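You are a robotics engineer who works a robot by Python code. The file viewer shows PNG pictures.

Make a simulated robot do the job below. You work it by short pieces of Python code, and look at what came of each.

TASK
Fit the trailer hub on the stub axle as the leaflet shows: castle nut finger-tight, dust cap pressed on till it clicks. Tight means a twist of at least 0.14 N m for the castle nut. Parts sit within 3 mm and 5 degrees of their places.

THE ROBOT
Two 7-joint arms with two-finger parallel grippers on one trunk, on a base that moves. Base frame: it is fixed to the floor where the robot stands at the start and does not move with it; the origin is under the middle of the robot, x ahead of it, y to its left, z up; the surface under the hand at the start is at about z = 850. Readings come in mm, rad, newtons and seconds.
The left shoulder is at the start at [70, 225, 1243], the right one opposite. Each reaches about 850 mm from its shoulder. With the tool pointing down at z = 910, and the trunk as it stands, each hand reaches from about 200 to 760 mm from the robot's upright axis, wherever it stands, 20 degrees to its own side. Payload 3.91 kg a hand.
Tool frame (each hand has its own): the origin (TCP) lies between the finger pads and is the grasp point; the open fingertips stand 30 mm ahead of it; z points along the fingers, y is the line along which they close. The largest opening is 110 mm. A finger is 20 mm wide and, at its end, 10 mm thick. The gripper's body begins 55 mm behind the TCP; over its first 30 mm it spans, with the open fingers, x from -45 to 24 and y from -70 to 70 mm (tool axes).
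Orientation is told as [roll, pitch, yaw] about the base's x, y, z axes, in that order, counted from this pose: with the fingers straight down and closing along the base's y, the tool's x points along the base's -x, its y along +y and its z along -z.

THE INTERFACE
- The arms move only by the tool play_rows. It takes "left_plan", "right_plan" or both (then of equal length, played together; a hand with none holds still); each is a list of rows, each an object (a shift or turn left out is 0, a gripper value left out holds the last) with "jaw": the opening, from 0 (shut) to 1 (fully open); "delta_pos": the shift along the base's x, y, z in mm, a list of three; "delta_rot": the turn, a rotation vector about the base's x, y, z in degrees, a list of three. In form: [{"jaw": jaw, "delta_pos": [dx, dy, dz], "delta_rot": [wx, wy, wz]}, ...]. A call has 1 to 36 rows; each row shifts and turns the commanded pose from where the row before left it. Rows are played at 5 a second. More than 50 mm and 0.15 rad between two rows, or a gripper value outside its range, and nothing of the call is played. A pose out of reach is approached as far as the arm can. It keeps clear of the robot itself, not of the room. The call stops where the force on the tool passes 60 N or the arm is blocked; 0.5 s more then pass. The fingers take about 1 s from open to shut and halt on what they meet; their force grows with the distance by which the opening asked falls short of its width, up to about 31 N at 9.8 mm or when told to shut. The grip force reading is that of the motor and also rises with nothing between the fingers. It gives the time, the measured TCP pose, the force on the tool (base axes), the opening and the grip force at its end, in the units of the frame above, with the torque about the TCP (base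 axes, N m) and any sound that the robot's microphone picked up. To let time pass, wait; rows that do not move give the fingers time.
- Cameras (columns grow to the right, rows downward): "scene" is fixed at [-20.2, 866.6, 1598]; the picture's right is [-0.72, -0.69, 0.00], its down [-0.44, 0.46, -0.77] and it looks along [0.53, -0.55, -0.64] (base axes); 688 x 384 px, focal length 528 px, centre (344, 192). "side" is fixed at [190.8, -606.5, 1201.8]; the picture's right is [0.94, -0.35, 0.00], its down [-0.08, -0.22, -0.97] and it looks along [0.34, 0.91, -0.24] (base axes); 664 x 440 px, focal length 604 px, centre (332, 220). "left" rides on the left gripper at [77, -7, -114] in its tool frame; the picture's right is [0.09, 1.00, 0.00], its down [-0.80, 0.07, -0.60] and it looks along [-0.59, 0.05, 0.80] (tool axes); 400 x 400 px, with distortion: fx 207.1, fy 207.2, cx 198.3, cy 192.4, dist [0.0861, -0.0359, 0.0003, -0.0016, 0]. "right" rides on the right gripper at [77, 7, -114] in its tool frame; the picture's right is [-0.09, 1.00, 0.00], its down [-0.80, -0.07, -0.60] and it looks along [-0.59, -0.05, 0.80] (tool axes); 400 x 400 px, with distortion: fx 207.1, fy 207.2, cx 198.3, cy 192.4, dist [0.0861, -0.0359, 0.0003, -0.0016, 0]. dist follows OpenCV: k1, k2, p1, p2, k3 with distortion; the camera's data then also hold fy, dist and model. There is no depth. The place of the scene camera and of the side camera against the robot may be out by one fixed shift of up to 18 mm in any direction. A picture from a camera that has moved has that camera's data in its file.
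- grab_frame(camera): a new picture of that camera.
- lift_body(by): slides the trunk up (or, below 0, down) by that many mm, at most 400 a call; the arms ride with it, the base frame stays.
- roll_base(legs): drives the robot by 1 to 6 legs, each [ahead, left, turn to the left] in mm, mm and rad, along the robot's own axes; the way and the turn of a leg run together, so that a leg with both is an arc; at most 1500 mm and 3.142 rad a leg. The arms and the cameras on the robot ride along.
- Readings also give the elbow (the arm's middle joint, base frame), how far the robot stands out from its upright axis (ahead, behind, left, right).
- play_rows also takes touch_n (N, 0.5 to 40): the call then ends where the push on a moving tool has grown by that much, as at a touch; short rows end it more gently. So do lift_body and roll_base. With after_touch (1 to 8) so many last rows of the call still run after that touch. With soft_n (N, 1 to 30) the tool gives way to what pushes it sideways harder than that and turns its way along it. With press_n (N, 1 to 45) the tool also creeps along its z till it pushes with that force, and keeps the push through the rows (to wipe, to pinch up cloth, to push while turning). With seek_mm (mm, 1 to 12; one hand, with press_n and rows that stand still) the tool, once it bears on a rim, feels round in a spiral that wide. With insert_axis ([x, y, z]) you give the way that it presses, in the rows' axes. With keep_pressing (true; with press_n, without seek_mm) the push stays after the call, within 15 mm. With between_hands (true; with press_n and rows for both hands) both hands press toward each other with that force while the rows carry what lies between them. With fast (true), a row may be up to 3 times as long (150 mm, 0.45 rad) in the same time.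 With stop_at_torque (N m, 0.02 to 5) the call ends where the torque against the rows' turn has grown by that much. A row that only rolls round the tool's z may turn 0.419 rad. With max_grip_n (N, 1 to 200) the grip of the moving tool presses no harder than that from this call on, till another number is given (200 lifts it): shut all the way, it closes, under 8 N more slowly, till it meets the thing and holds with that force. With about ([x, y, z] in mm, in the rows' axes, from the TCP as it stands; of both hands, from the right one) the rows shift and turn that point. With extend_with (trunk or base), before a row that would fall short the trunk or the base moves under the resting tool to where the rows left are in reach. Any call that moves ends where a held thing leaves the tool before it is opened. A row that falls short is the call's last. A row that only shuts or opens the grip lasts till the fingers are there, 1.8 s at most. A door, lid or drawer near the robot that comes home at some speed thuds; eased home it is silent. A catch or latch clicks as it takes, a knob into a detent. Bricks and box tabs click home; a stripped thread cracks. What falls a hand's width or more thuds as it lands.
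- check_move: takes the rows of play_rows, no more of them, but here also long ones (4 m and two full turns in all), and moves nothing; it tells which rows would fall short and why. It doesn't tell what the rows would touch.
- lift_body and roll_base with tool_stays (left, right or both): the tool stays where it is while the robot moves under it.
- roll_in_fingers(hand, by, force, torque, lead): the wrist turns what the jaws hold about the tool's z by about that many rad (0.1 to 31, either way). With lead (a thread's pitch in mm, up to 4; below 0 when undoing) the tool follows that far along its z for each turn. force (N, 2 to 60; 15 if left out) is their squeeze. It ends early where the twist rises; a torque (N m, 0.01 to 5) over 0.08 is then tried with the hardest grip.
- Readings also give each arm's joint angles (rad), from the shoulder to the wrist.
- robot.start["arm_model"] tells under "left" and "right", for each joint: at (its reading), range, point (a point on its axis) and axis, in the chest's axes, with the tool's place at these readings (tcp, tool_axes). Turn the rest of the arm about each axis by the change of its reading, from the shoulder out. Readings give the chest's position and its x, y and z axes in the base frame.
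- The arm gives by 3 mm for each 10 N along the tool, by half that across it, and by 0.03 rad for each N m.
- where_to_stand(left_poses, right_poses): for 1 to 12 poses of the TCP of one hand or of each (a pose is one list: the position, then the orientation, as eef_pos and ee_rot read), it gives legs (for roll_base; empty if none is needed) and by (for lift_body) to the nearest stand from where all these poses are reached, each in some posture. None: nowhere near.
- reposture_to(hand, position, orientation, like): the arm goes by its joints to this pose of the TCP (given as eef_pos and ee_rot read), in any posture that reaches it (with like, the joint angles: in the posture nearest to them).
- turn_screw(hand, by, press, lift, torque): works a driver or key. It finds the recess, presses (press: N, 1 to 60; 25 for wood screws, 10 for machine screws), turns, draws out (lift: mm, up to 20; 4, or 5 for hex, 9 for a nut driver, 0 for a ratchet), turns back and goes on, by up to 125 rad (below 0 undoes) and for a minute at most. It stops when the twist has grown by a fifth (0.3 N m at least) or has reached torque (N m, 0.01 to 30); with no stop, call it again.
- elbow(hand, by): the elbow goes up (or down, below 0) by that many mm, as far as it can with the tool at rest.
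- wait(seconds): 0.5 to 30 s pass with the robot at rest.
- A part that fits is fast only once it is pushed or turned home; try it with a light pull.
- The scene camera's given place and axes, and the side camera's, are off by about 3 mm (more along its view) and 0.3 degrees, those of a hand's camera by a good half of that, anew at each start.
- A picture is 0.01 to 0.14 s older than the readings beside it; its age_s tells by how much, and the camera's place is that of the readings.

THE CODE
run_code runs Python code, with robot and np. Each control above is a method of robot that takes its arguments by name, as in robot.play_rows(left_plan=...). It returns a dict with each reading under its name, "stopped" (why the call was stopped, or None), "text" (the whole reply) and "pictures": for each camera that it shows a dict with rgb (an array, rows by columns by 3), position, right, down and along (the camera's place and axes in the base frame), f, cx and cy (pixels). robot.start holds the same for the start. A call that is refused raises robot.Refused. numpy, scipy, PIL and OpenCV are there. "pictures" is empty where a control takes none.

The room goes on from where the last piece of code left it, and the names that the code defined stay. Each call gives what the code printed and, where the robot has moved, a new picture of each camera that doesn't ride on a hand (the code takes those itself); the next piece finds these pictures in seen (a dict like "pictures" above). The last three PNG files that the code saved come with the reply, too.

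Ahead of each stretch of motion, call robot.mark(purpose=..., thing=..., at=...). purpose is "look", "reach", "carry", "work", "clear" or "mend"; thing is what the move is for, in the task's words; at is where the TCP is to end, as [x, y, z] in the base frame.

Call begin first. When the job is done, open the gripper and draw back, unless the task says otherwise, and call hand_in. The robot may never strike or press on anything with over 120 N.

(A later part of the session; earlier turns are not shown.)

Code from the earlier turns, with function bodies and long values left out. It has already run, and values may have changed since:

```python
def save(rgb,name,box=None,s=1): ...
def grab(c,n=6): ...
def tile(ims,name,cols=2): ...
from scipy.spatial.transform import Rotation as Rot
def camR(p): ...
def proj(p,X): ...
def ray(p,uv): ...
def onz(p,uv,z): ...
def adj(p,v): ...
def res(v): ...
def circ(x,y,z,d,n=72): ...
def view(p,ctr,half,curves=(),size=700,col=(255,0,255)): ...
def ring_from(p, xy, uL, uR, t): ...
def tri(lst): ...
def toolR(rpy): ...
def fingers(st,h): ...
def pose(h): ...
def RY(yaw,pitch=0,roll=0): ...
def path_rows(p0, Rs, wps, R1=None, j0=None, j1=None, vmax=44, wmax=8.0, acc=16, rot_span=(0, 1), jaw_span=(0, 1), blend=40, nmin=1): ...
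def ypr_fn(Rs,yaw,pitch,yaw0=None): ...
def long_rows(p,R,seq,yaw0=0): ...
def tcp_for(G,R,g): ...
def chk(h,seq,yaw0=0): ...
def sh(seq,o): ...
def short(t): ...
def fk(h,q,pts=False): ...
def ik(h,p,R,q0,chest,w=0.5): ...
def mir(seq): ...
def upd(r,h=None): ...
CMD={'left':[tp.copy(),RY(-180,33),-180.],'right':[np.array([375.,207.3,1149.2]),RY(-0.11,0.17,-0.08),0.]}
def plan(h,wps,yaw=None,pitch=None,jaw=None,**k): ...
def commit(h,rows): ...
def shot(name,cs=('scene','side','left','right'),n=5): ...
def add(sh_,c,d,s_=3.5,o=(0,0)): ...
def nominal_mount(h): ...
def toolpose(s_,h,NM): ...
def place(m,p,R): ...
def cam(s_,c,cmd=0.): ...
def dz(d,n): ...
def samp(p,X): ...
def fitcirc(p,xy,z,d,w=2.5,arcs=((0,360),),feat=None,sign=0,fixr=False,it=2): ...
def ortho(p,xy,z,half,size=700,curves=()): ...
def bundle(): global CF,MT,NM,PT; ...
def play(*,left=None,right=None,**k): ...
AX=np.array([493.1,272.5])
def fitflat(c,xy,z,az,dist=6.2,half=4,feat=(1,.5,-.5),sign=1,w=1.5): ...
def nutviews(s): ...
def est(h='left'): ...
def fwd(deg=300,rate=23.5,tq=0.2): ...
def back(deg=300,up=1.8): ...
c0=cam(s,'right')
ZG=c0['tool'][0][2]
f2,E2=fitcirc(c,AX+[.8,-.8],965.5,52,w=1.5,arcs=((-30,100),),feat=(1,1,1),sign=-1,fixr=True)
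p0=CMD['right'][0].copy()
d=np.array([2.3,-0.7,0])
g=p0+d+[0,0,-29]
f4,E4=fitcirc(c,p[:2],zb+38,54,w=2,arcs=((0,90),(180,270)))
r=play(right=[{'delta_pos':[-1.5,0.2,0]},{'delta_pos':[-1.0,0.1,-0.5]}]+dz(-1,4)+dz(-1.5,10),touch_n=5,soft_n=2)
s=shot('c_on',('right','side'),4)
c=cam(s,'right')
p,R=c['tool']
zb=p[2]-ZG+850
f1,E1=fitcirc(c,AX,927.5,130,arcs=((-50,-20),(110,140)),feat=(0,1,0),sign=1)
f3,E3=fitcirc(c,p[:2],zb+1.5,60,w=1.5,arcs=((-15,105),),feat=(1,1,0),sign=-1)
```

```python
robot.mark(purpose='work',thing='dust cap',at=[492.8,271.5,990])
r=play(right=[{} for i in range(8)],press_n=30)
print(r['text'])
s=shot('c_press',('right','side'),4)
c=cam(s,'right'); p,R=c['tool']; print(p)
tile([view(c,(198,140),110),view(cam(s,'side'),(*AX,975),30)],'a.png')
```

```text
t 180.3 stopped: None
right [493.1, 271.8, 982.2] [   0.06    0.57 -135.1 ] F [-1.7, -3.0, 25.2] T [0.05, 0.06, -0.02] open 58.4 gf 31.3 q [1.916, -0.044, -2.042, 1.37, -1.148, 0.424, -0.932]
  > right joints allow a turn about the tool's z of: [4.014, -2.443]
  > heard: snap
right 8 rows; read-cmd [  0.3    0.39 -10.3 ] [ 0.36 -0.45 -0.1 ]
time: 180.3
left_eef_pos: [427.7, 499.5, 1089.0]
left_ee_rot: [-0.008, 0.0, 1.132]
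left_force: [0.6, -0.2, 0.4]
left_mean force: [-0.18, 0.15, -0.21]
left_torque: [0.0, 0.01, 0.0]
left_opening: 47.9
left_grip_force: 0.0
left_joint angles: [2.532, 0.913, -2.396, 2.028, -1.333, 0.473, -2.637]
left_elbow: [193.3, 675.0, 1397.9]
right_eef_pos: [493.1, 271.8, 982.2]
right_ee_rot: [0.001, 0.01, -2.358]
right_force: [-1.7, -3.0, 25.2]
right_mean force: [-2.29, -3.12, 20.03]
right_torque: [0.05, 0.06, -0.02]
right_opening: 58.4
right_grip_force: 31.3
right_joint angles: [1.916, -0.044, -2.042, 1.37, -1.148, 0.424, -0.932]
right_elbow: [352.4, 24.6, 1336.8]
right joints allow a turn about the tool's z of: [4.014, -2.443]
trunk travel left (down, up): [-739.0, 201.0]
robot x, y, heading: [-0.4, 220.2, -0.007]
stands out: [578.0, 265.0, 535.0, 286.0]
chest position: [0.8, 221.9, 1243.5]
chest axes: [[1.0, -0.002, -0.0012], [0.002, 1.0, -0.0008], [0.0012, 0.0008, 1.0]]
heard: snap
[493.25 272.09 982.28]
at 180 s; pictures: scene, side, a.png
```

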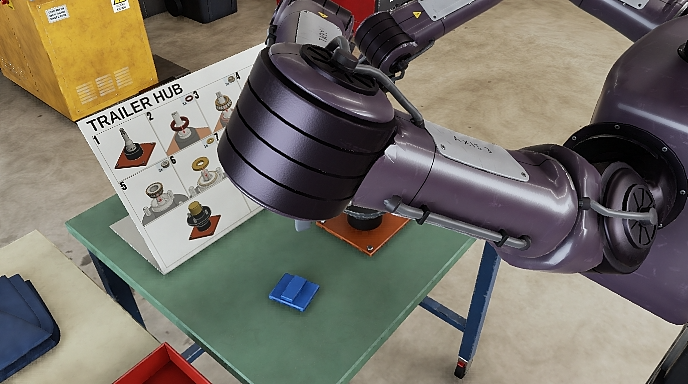

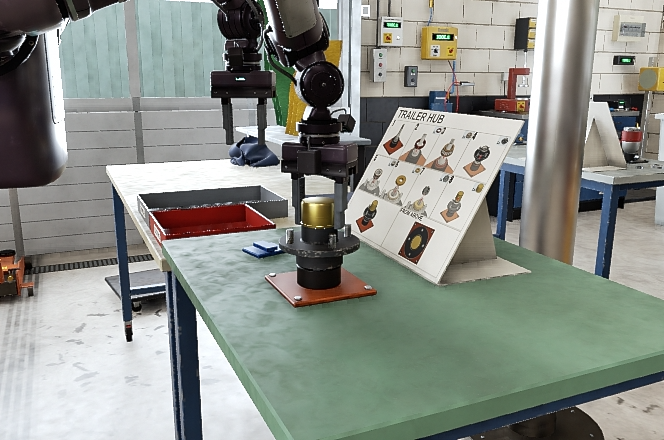

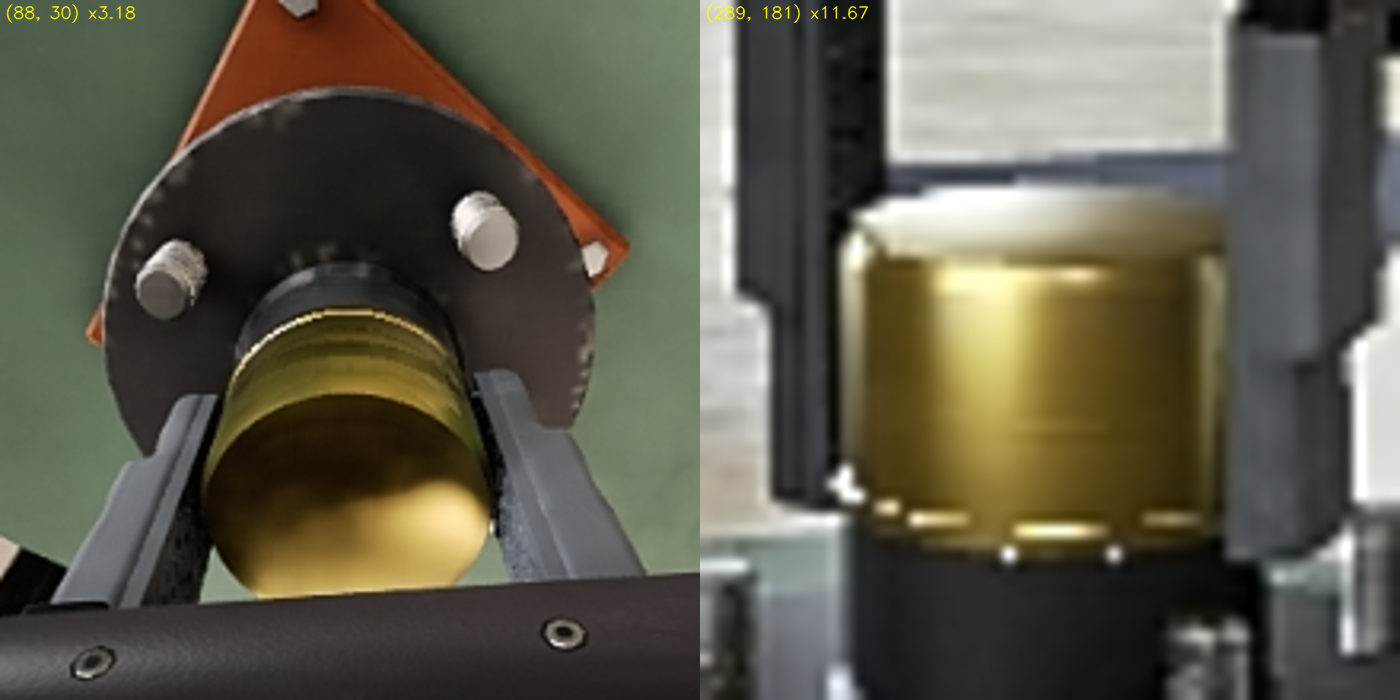

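```python
CMD['right'][0]=p.copy()
robot.mark(purpose='work',thing='dust cap',at=[493,272,983])
r=play(right=dz(2,3)+[{},{}])
f=r['right_force'][2]
d=float(np.clip((f+4)*0.28,0,5))
r=play(right=dz(d/2,2)+[{},{}]); print(r.get('right_mean force'))
s=shot('c_pull',('right','side'),4)
c=cam(s,'right'); p,R=c['tool']; print(p)
tile([view(c,(198,140),110),view(cam(s,'side'),(*AX,975),30)],'a.png')
```

```text
t 181.5 stopped: None
right [493.1, 271.8, 982.2] [   0.06    0.46 -135.1 ] F [-0.2, -1.2, 14.2] T [0.14, -0.01, -0.04] open 57.9 gf 31.3 q [1.918, -0.038, -2.039, 1.379, -1.15, 0.421, -0.929]
  > right joints allow a turn about the tool's z of: [4.014, -2.443]
right 5 rows; read-cmd [-0.15 -0.29 -6.08] [ 0.28 -0.36 -0.1 ]
t 182.4 stopped: None
right [493.2, 271.8, 982.2] [  -0.06    0.46 -135.1 ] F [-0.8, 1.6, 2.4] T [0.2, -0.14, 0.0] open 57.9 gf 31.1 q [1.92, -0.033, -2.037, 1.386, -1.152, 0.419, -0.927]
  > right joints allow a turn about the tool's z of: [4.014, -2.443]
right 4 rows; read-cmd [ -0.05  -0.29 -11.08] [ 0.36 -0.28 -0.1 ]
[-1.53, 1.4, 2.62]
[493.31 272.06 982.35]
at 182 s; pictures: scene, side, a.png
```

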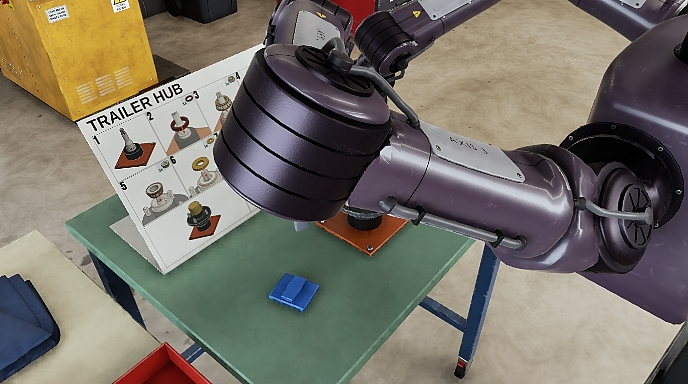

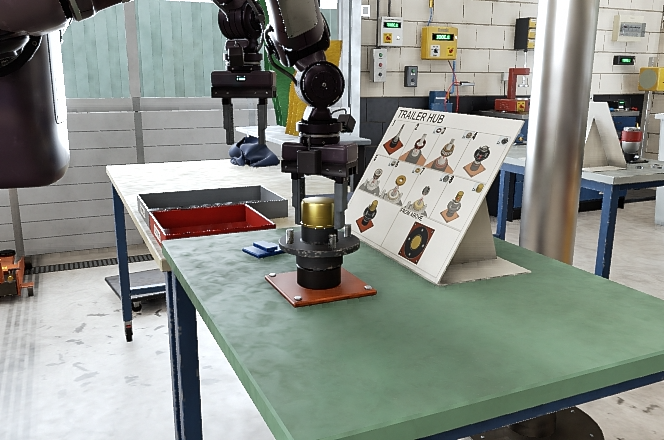

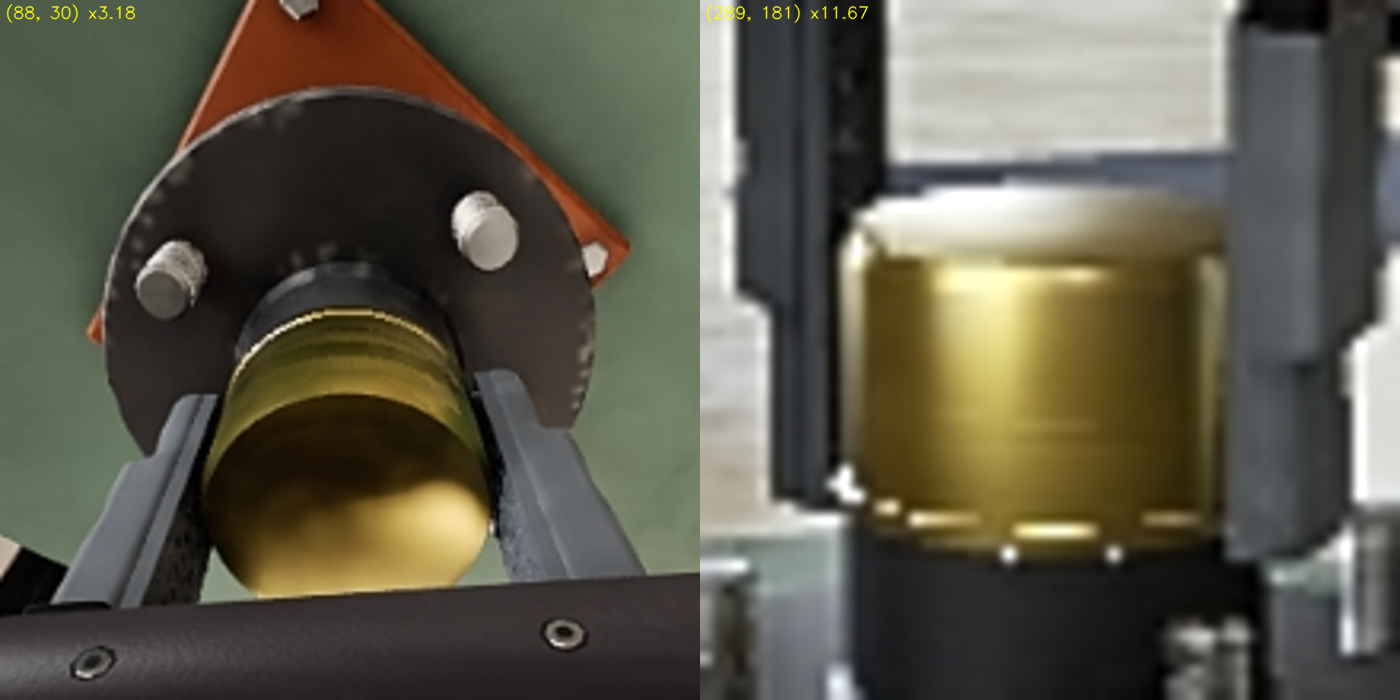

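```python
r=play(right=dz(1.4,2)+[{},{}]); mf=r.get('right_mean force'); print(mf)
p=est('right'); print(p)
if mf[2]<-2 and p[2]<983.6 and 'heard' not in r['text']:
    CMD['right'][0]=p+[0,0,1.5]
    tr=np.array([440,30,1130.])
    robot.mark(purpose='clear',thing='dust cap',at=tr.tolist())
    r=play(right=[{'jaw':80/110}])
    p=CMD['right'][0]
    Rr=plan('right',[p+[0,0,80],tr],blend=25,vmax=40,acc=12)
    c_=robot.check_move(right_plan=Rr)['text'];print(c_)
    if 'short' not in c_ and r['right_opening']>72: r=play(right=Rr)
s=shot('end',n=4)
cv=[circ(*AX,927.5,130),circ(*AX,890,75),circ(*AX,954,60),circ(*AX,991.5,56)]
tile([view(cam(s,'side'),(*AX,935),55),view(cam(s,'side'),(*AX,935),55,cv),view(cam(s,'left'),(200,120),120),view(cam(s,'right'),(120,120),120)],'a.png')
```

```text
t 183.3 stopped: None
right [493.3, 271.9, 982.2] [   0.06    0.34 -135.16] F [-0.3, 1.4, -3.8] T [0.24, -0.14, -0.01] open 57.9 gf 31.3 q [1.92, -0.035, -2.035, 1.386, -1.154, 0.421, -0.927]
  > right joints allow a turn about the tool's z of: [4.014, -2.443]
right 4 rows; read-cmd [  0.05  -0.19 -13.88] [ 0.2  -0.28 -0.16]
[-0.86, 0.32, -4.71]
[493.83 272.03 982.44]
t 184.5 stopped: None
right [493.6, 271.9, 982.4] [   0.06    0.46 -135.16] F [-0.6, -0.6, 0.2] T [-0.06, -0.02, -0.03] open 80.1 gf 0.1 q [1.92, -0.033, -2.035, 1.388, -1.154, 0.419, -0.925]
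  > right joints allow a turn about the tool's z of: [4.014, -2.443]
right 1 rows; read-cmd [-0.23 -0.13 -1.54] [ 0.28 -0.37 -0.16]
every row is in reach
t 187.9 stopped: None
right [438.7, 30.8, 1131.1] [   0.06   -0.11 -135.05] F [-0.4, 0.5, -0.3] T [0.03, -0.01, -0.02] open 80.1 gf 0.0 q [2.477, 0.679, -2.196, 1.97, -1.319, 0.616, -1.208]
  > right joints allow a turn about the tool's z of: [4.189, -1.92]
right 12 rows; read-cmd [-1.3  0.8  1.1] [-0.12  0.04 -0.05]
at 188 s; pictures: scene, side, a.png
```

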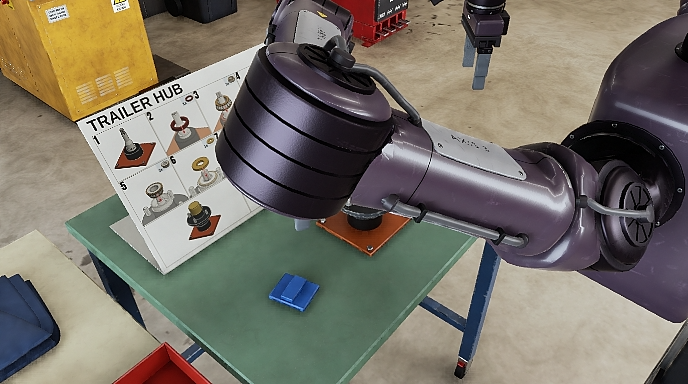

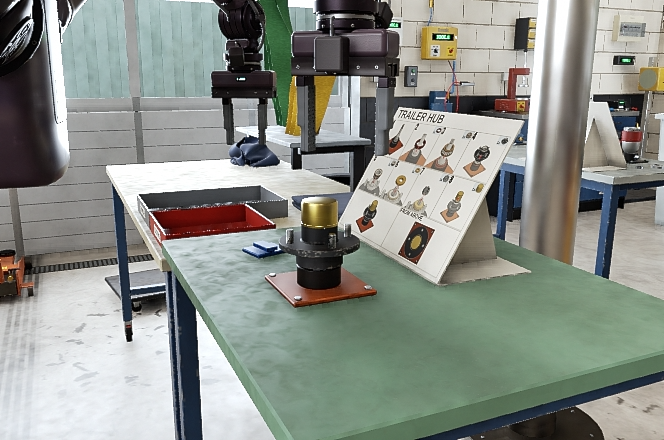

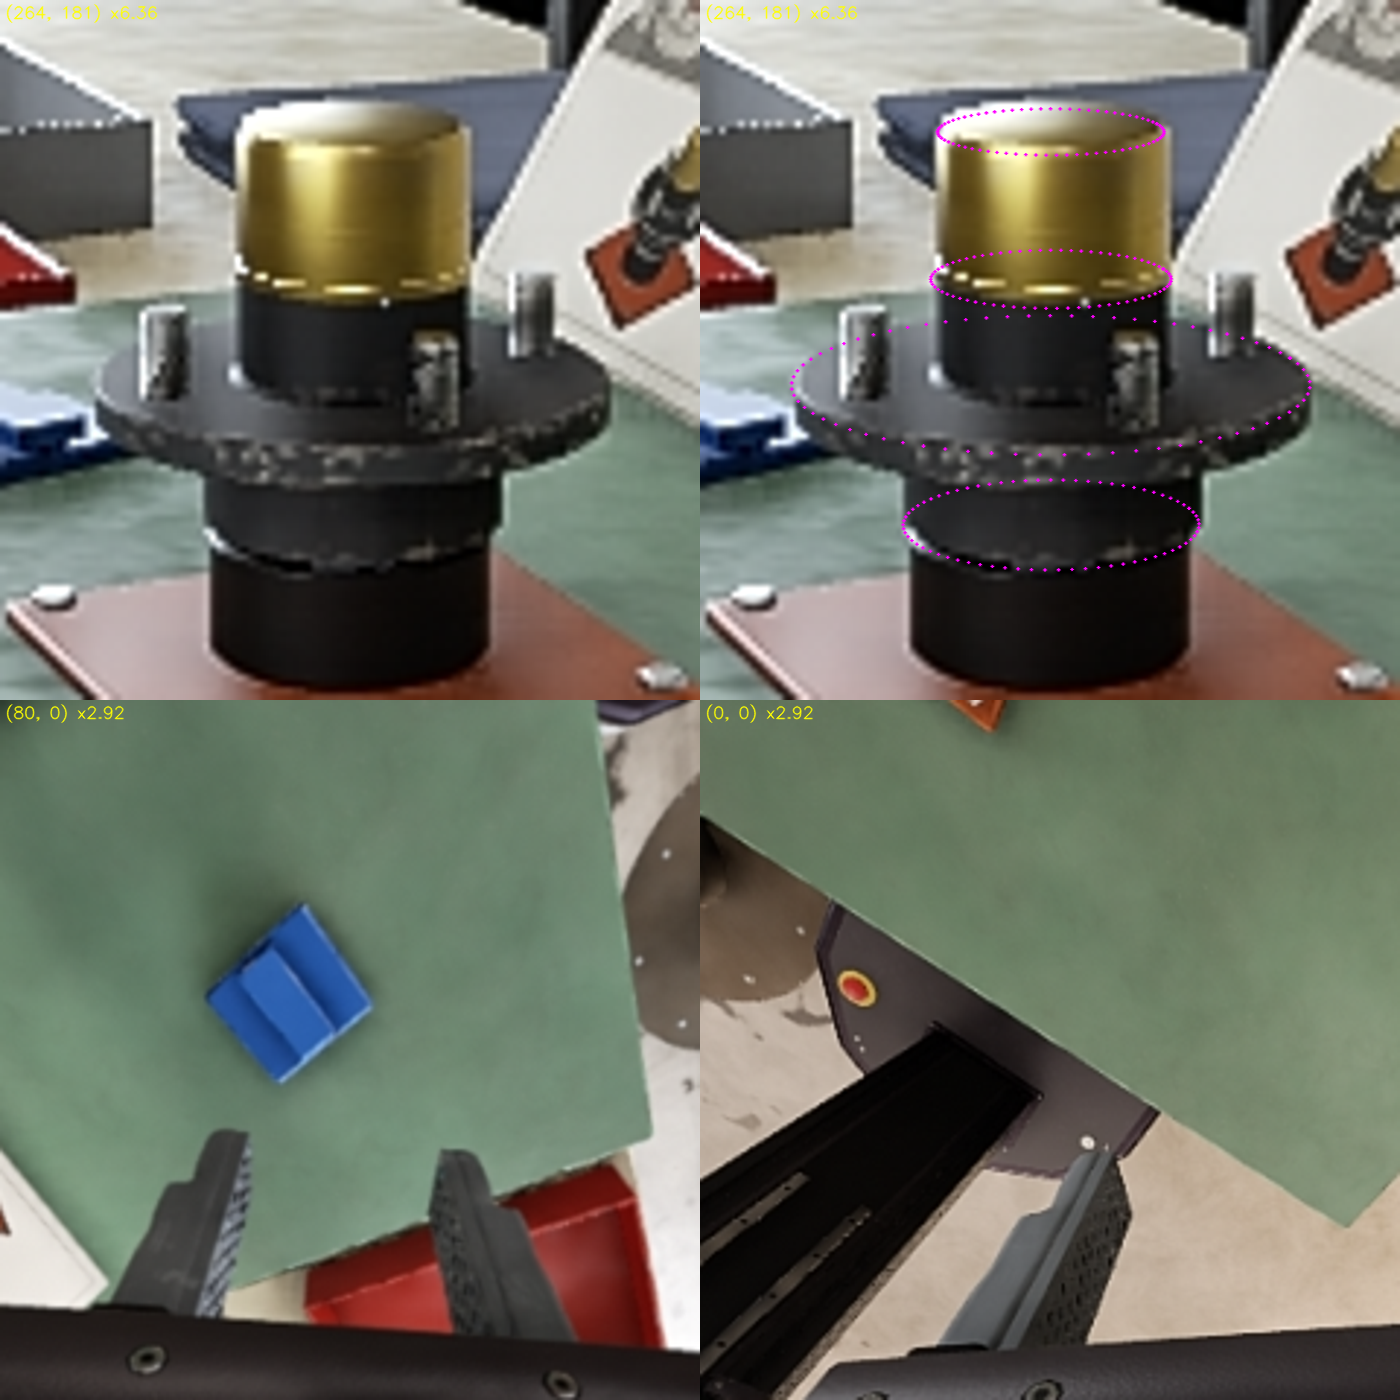

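Request:
hand_in()

```text
Handed in.
```

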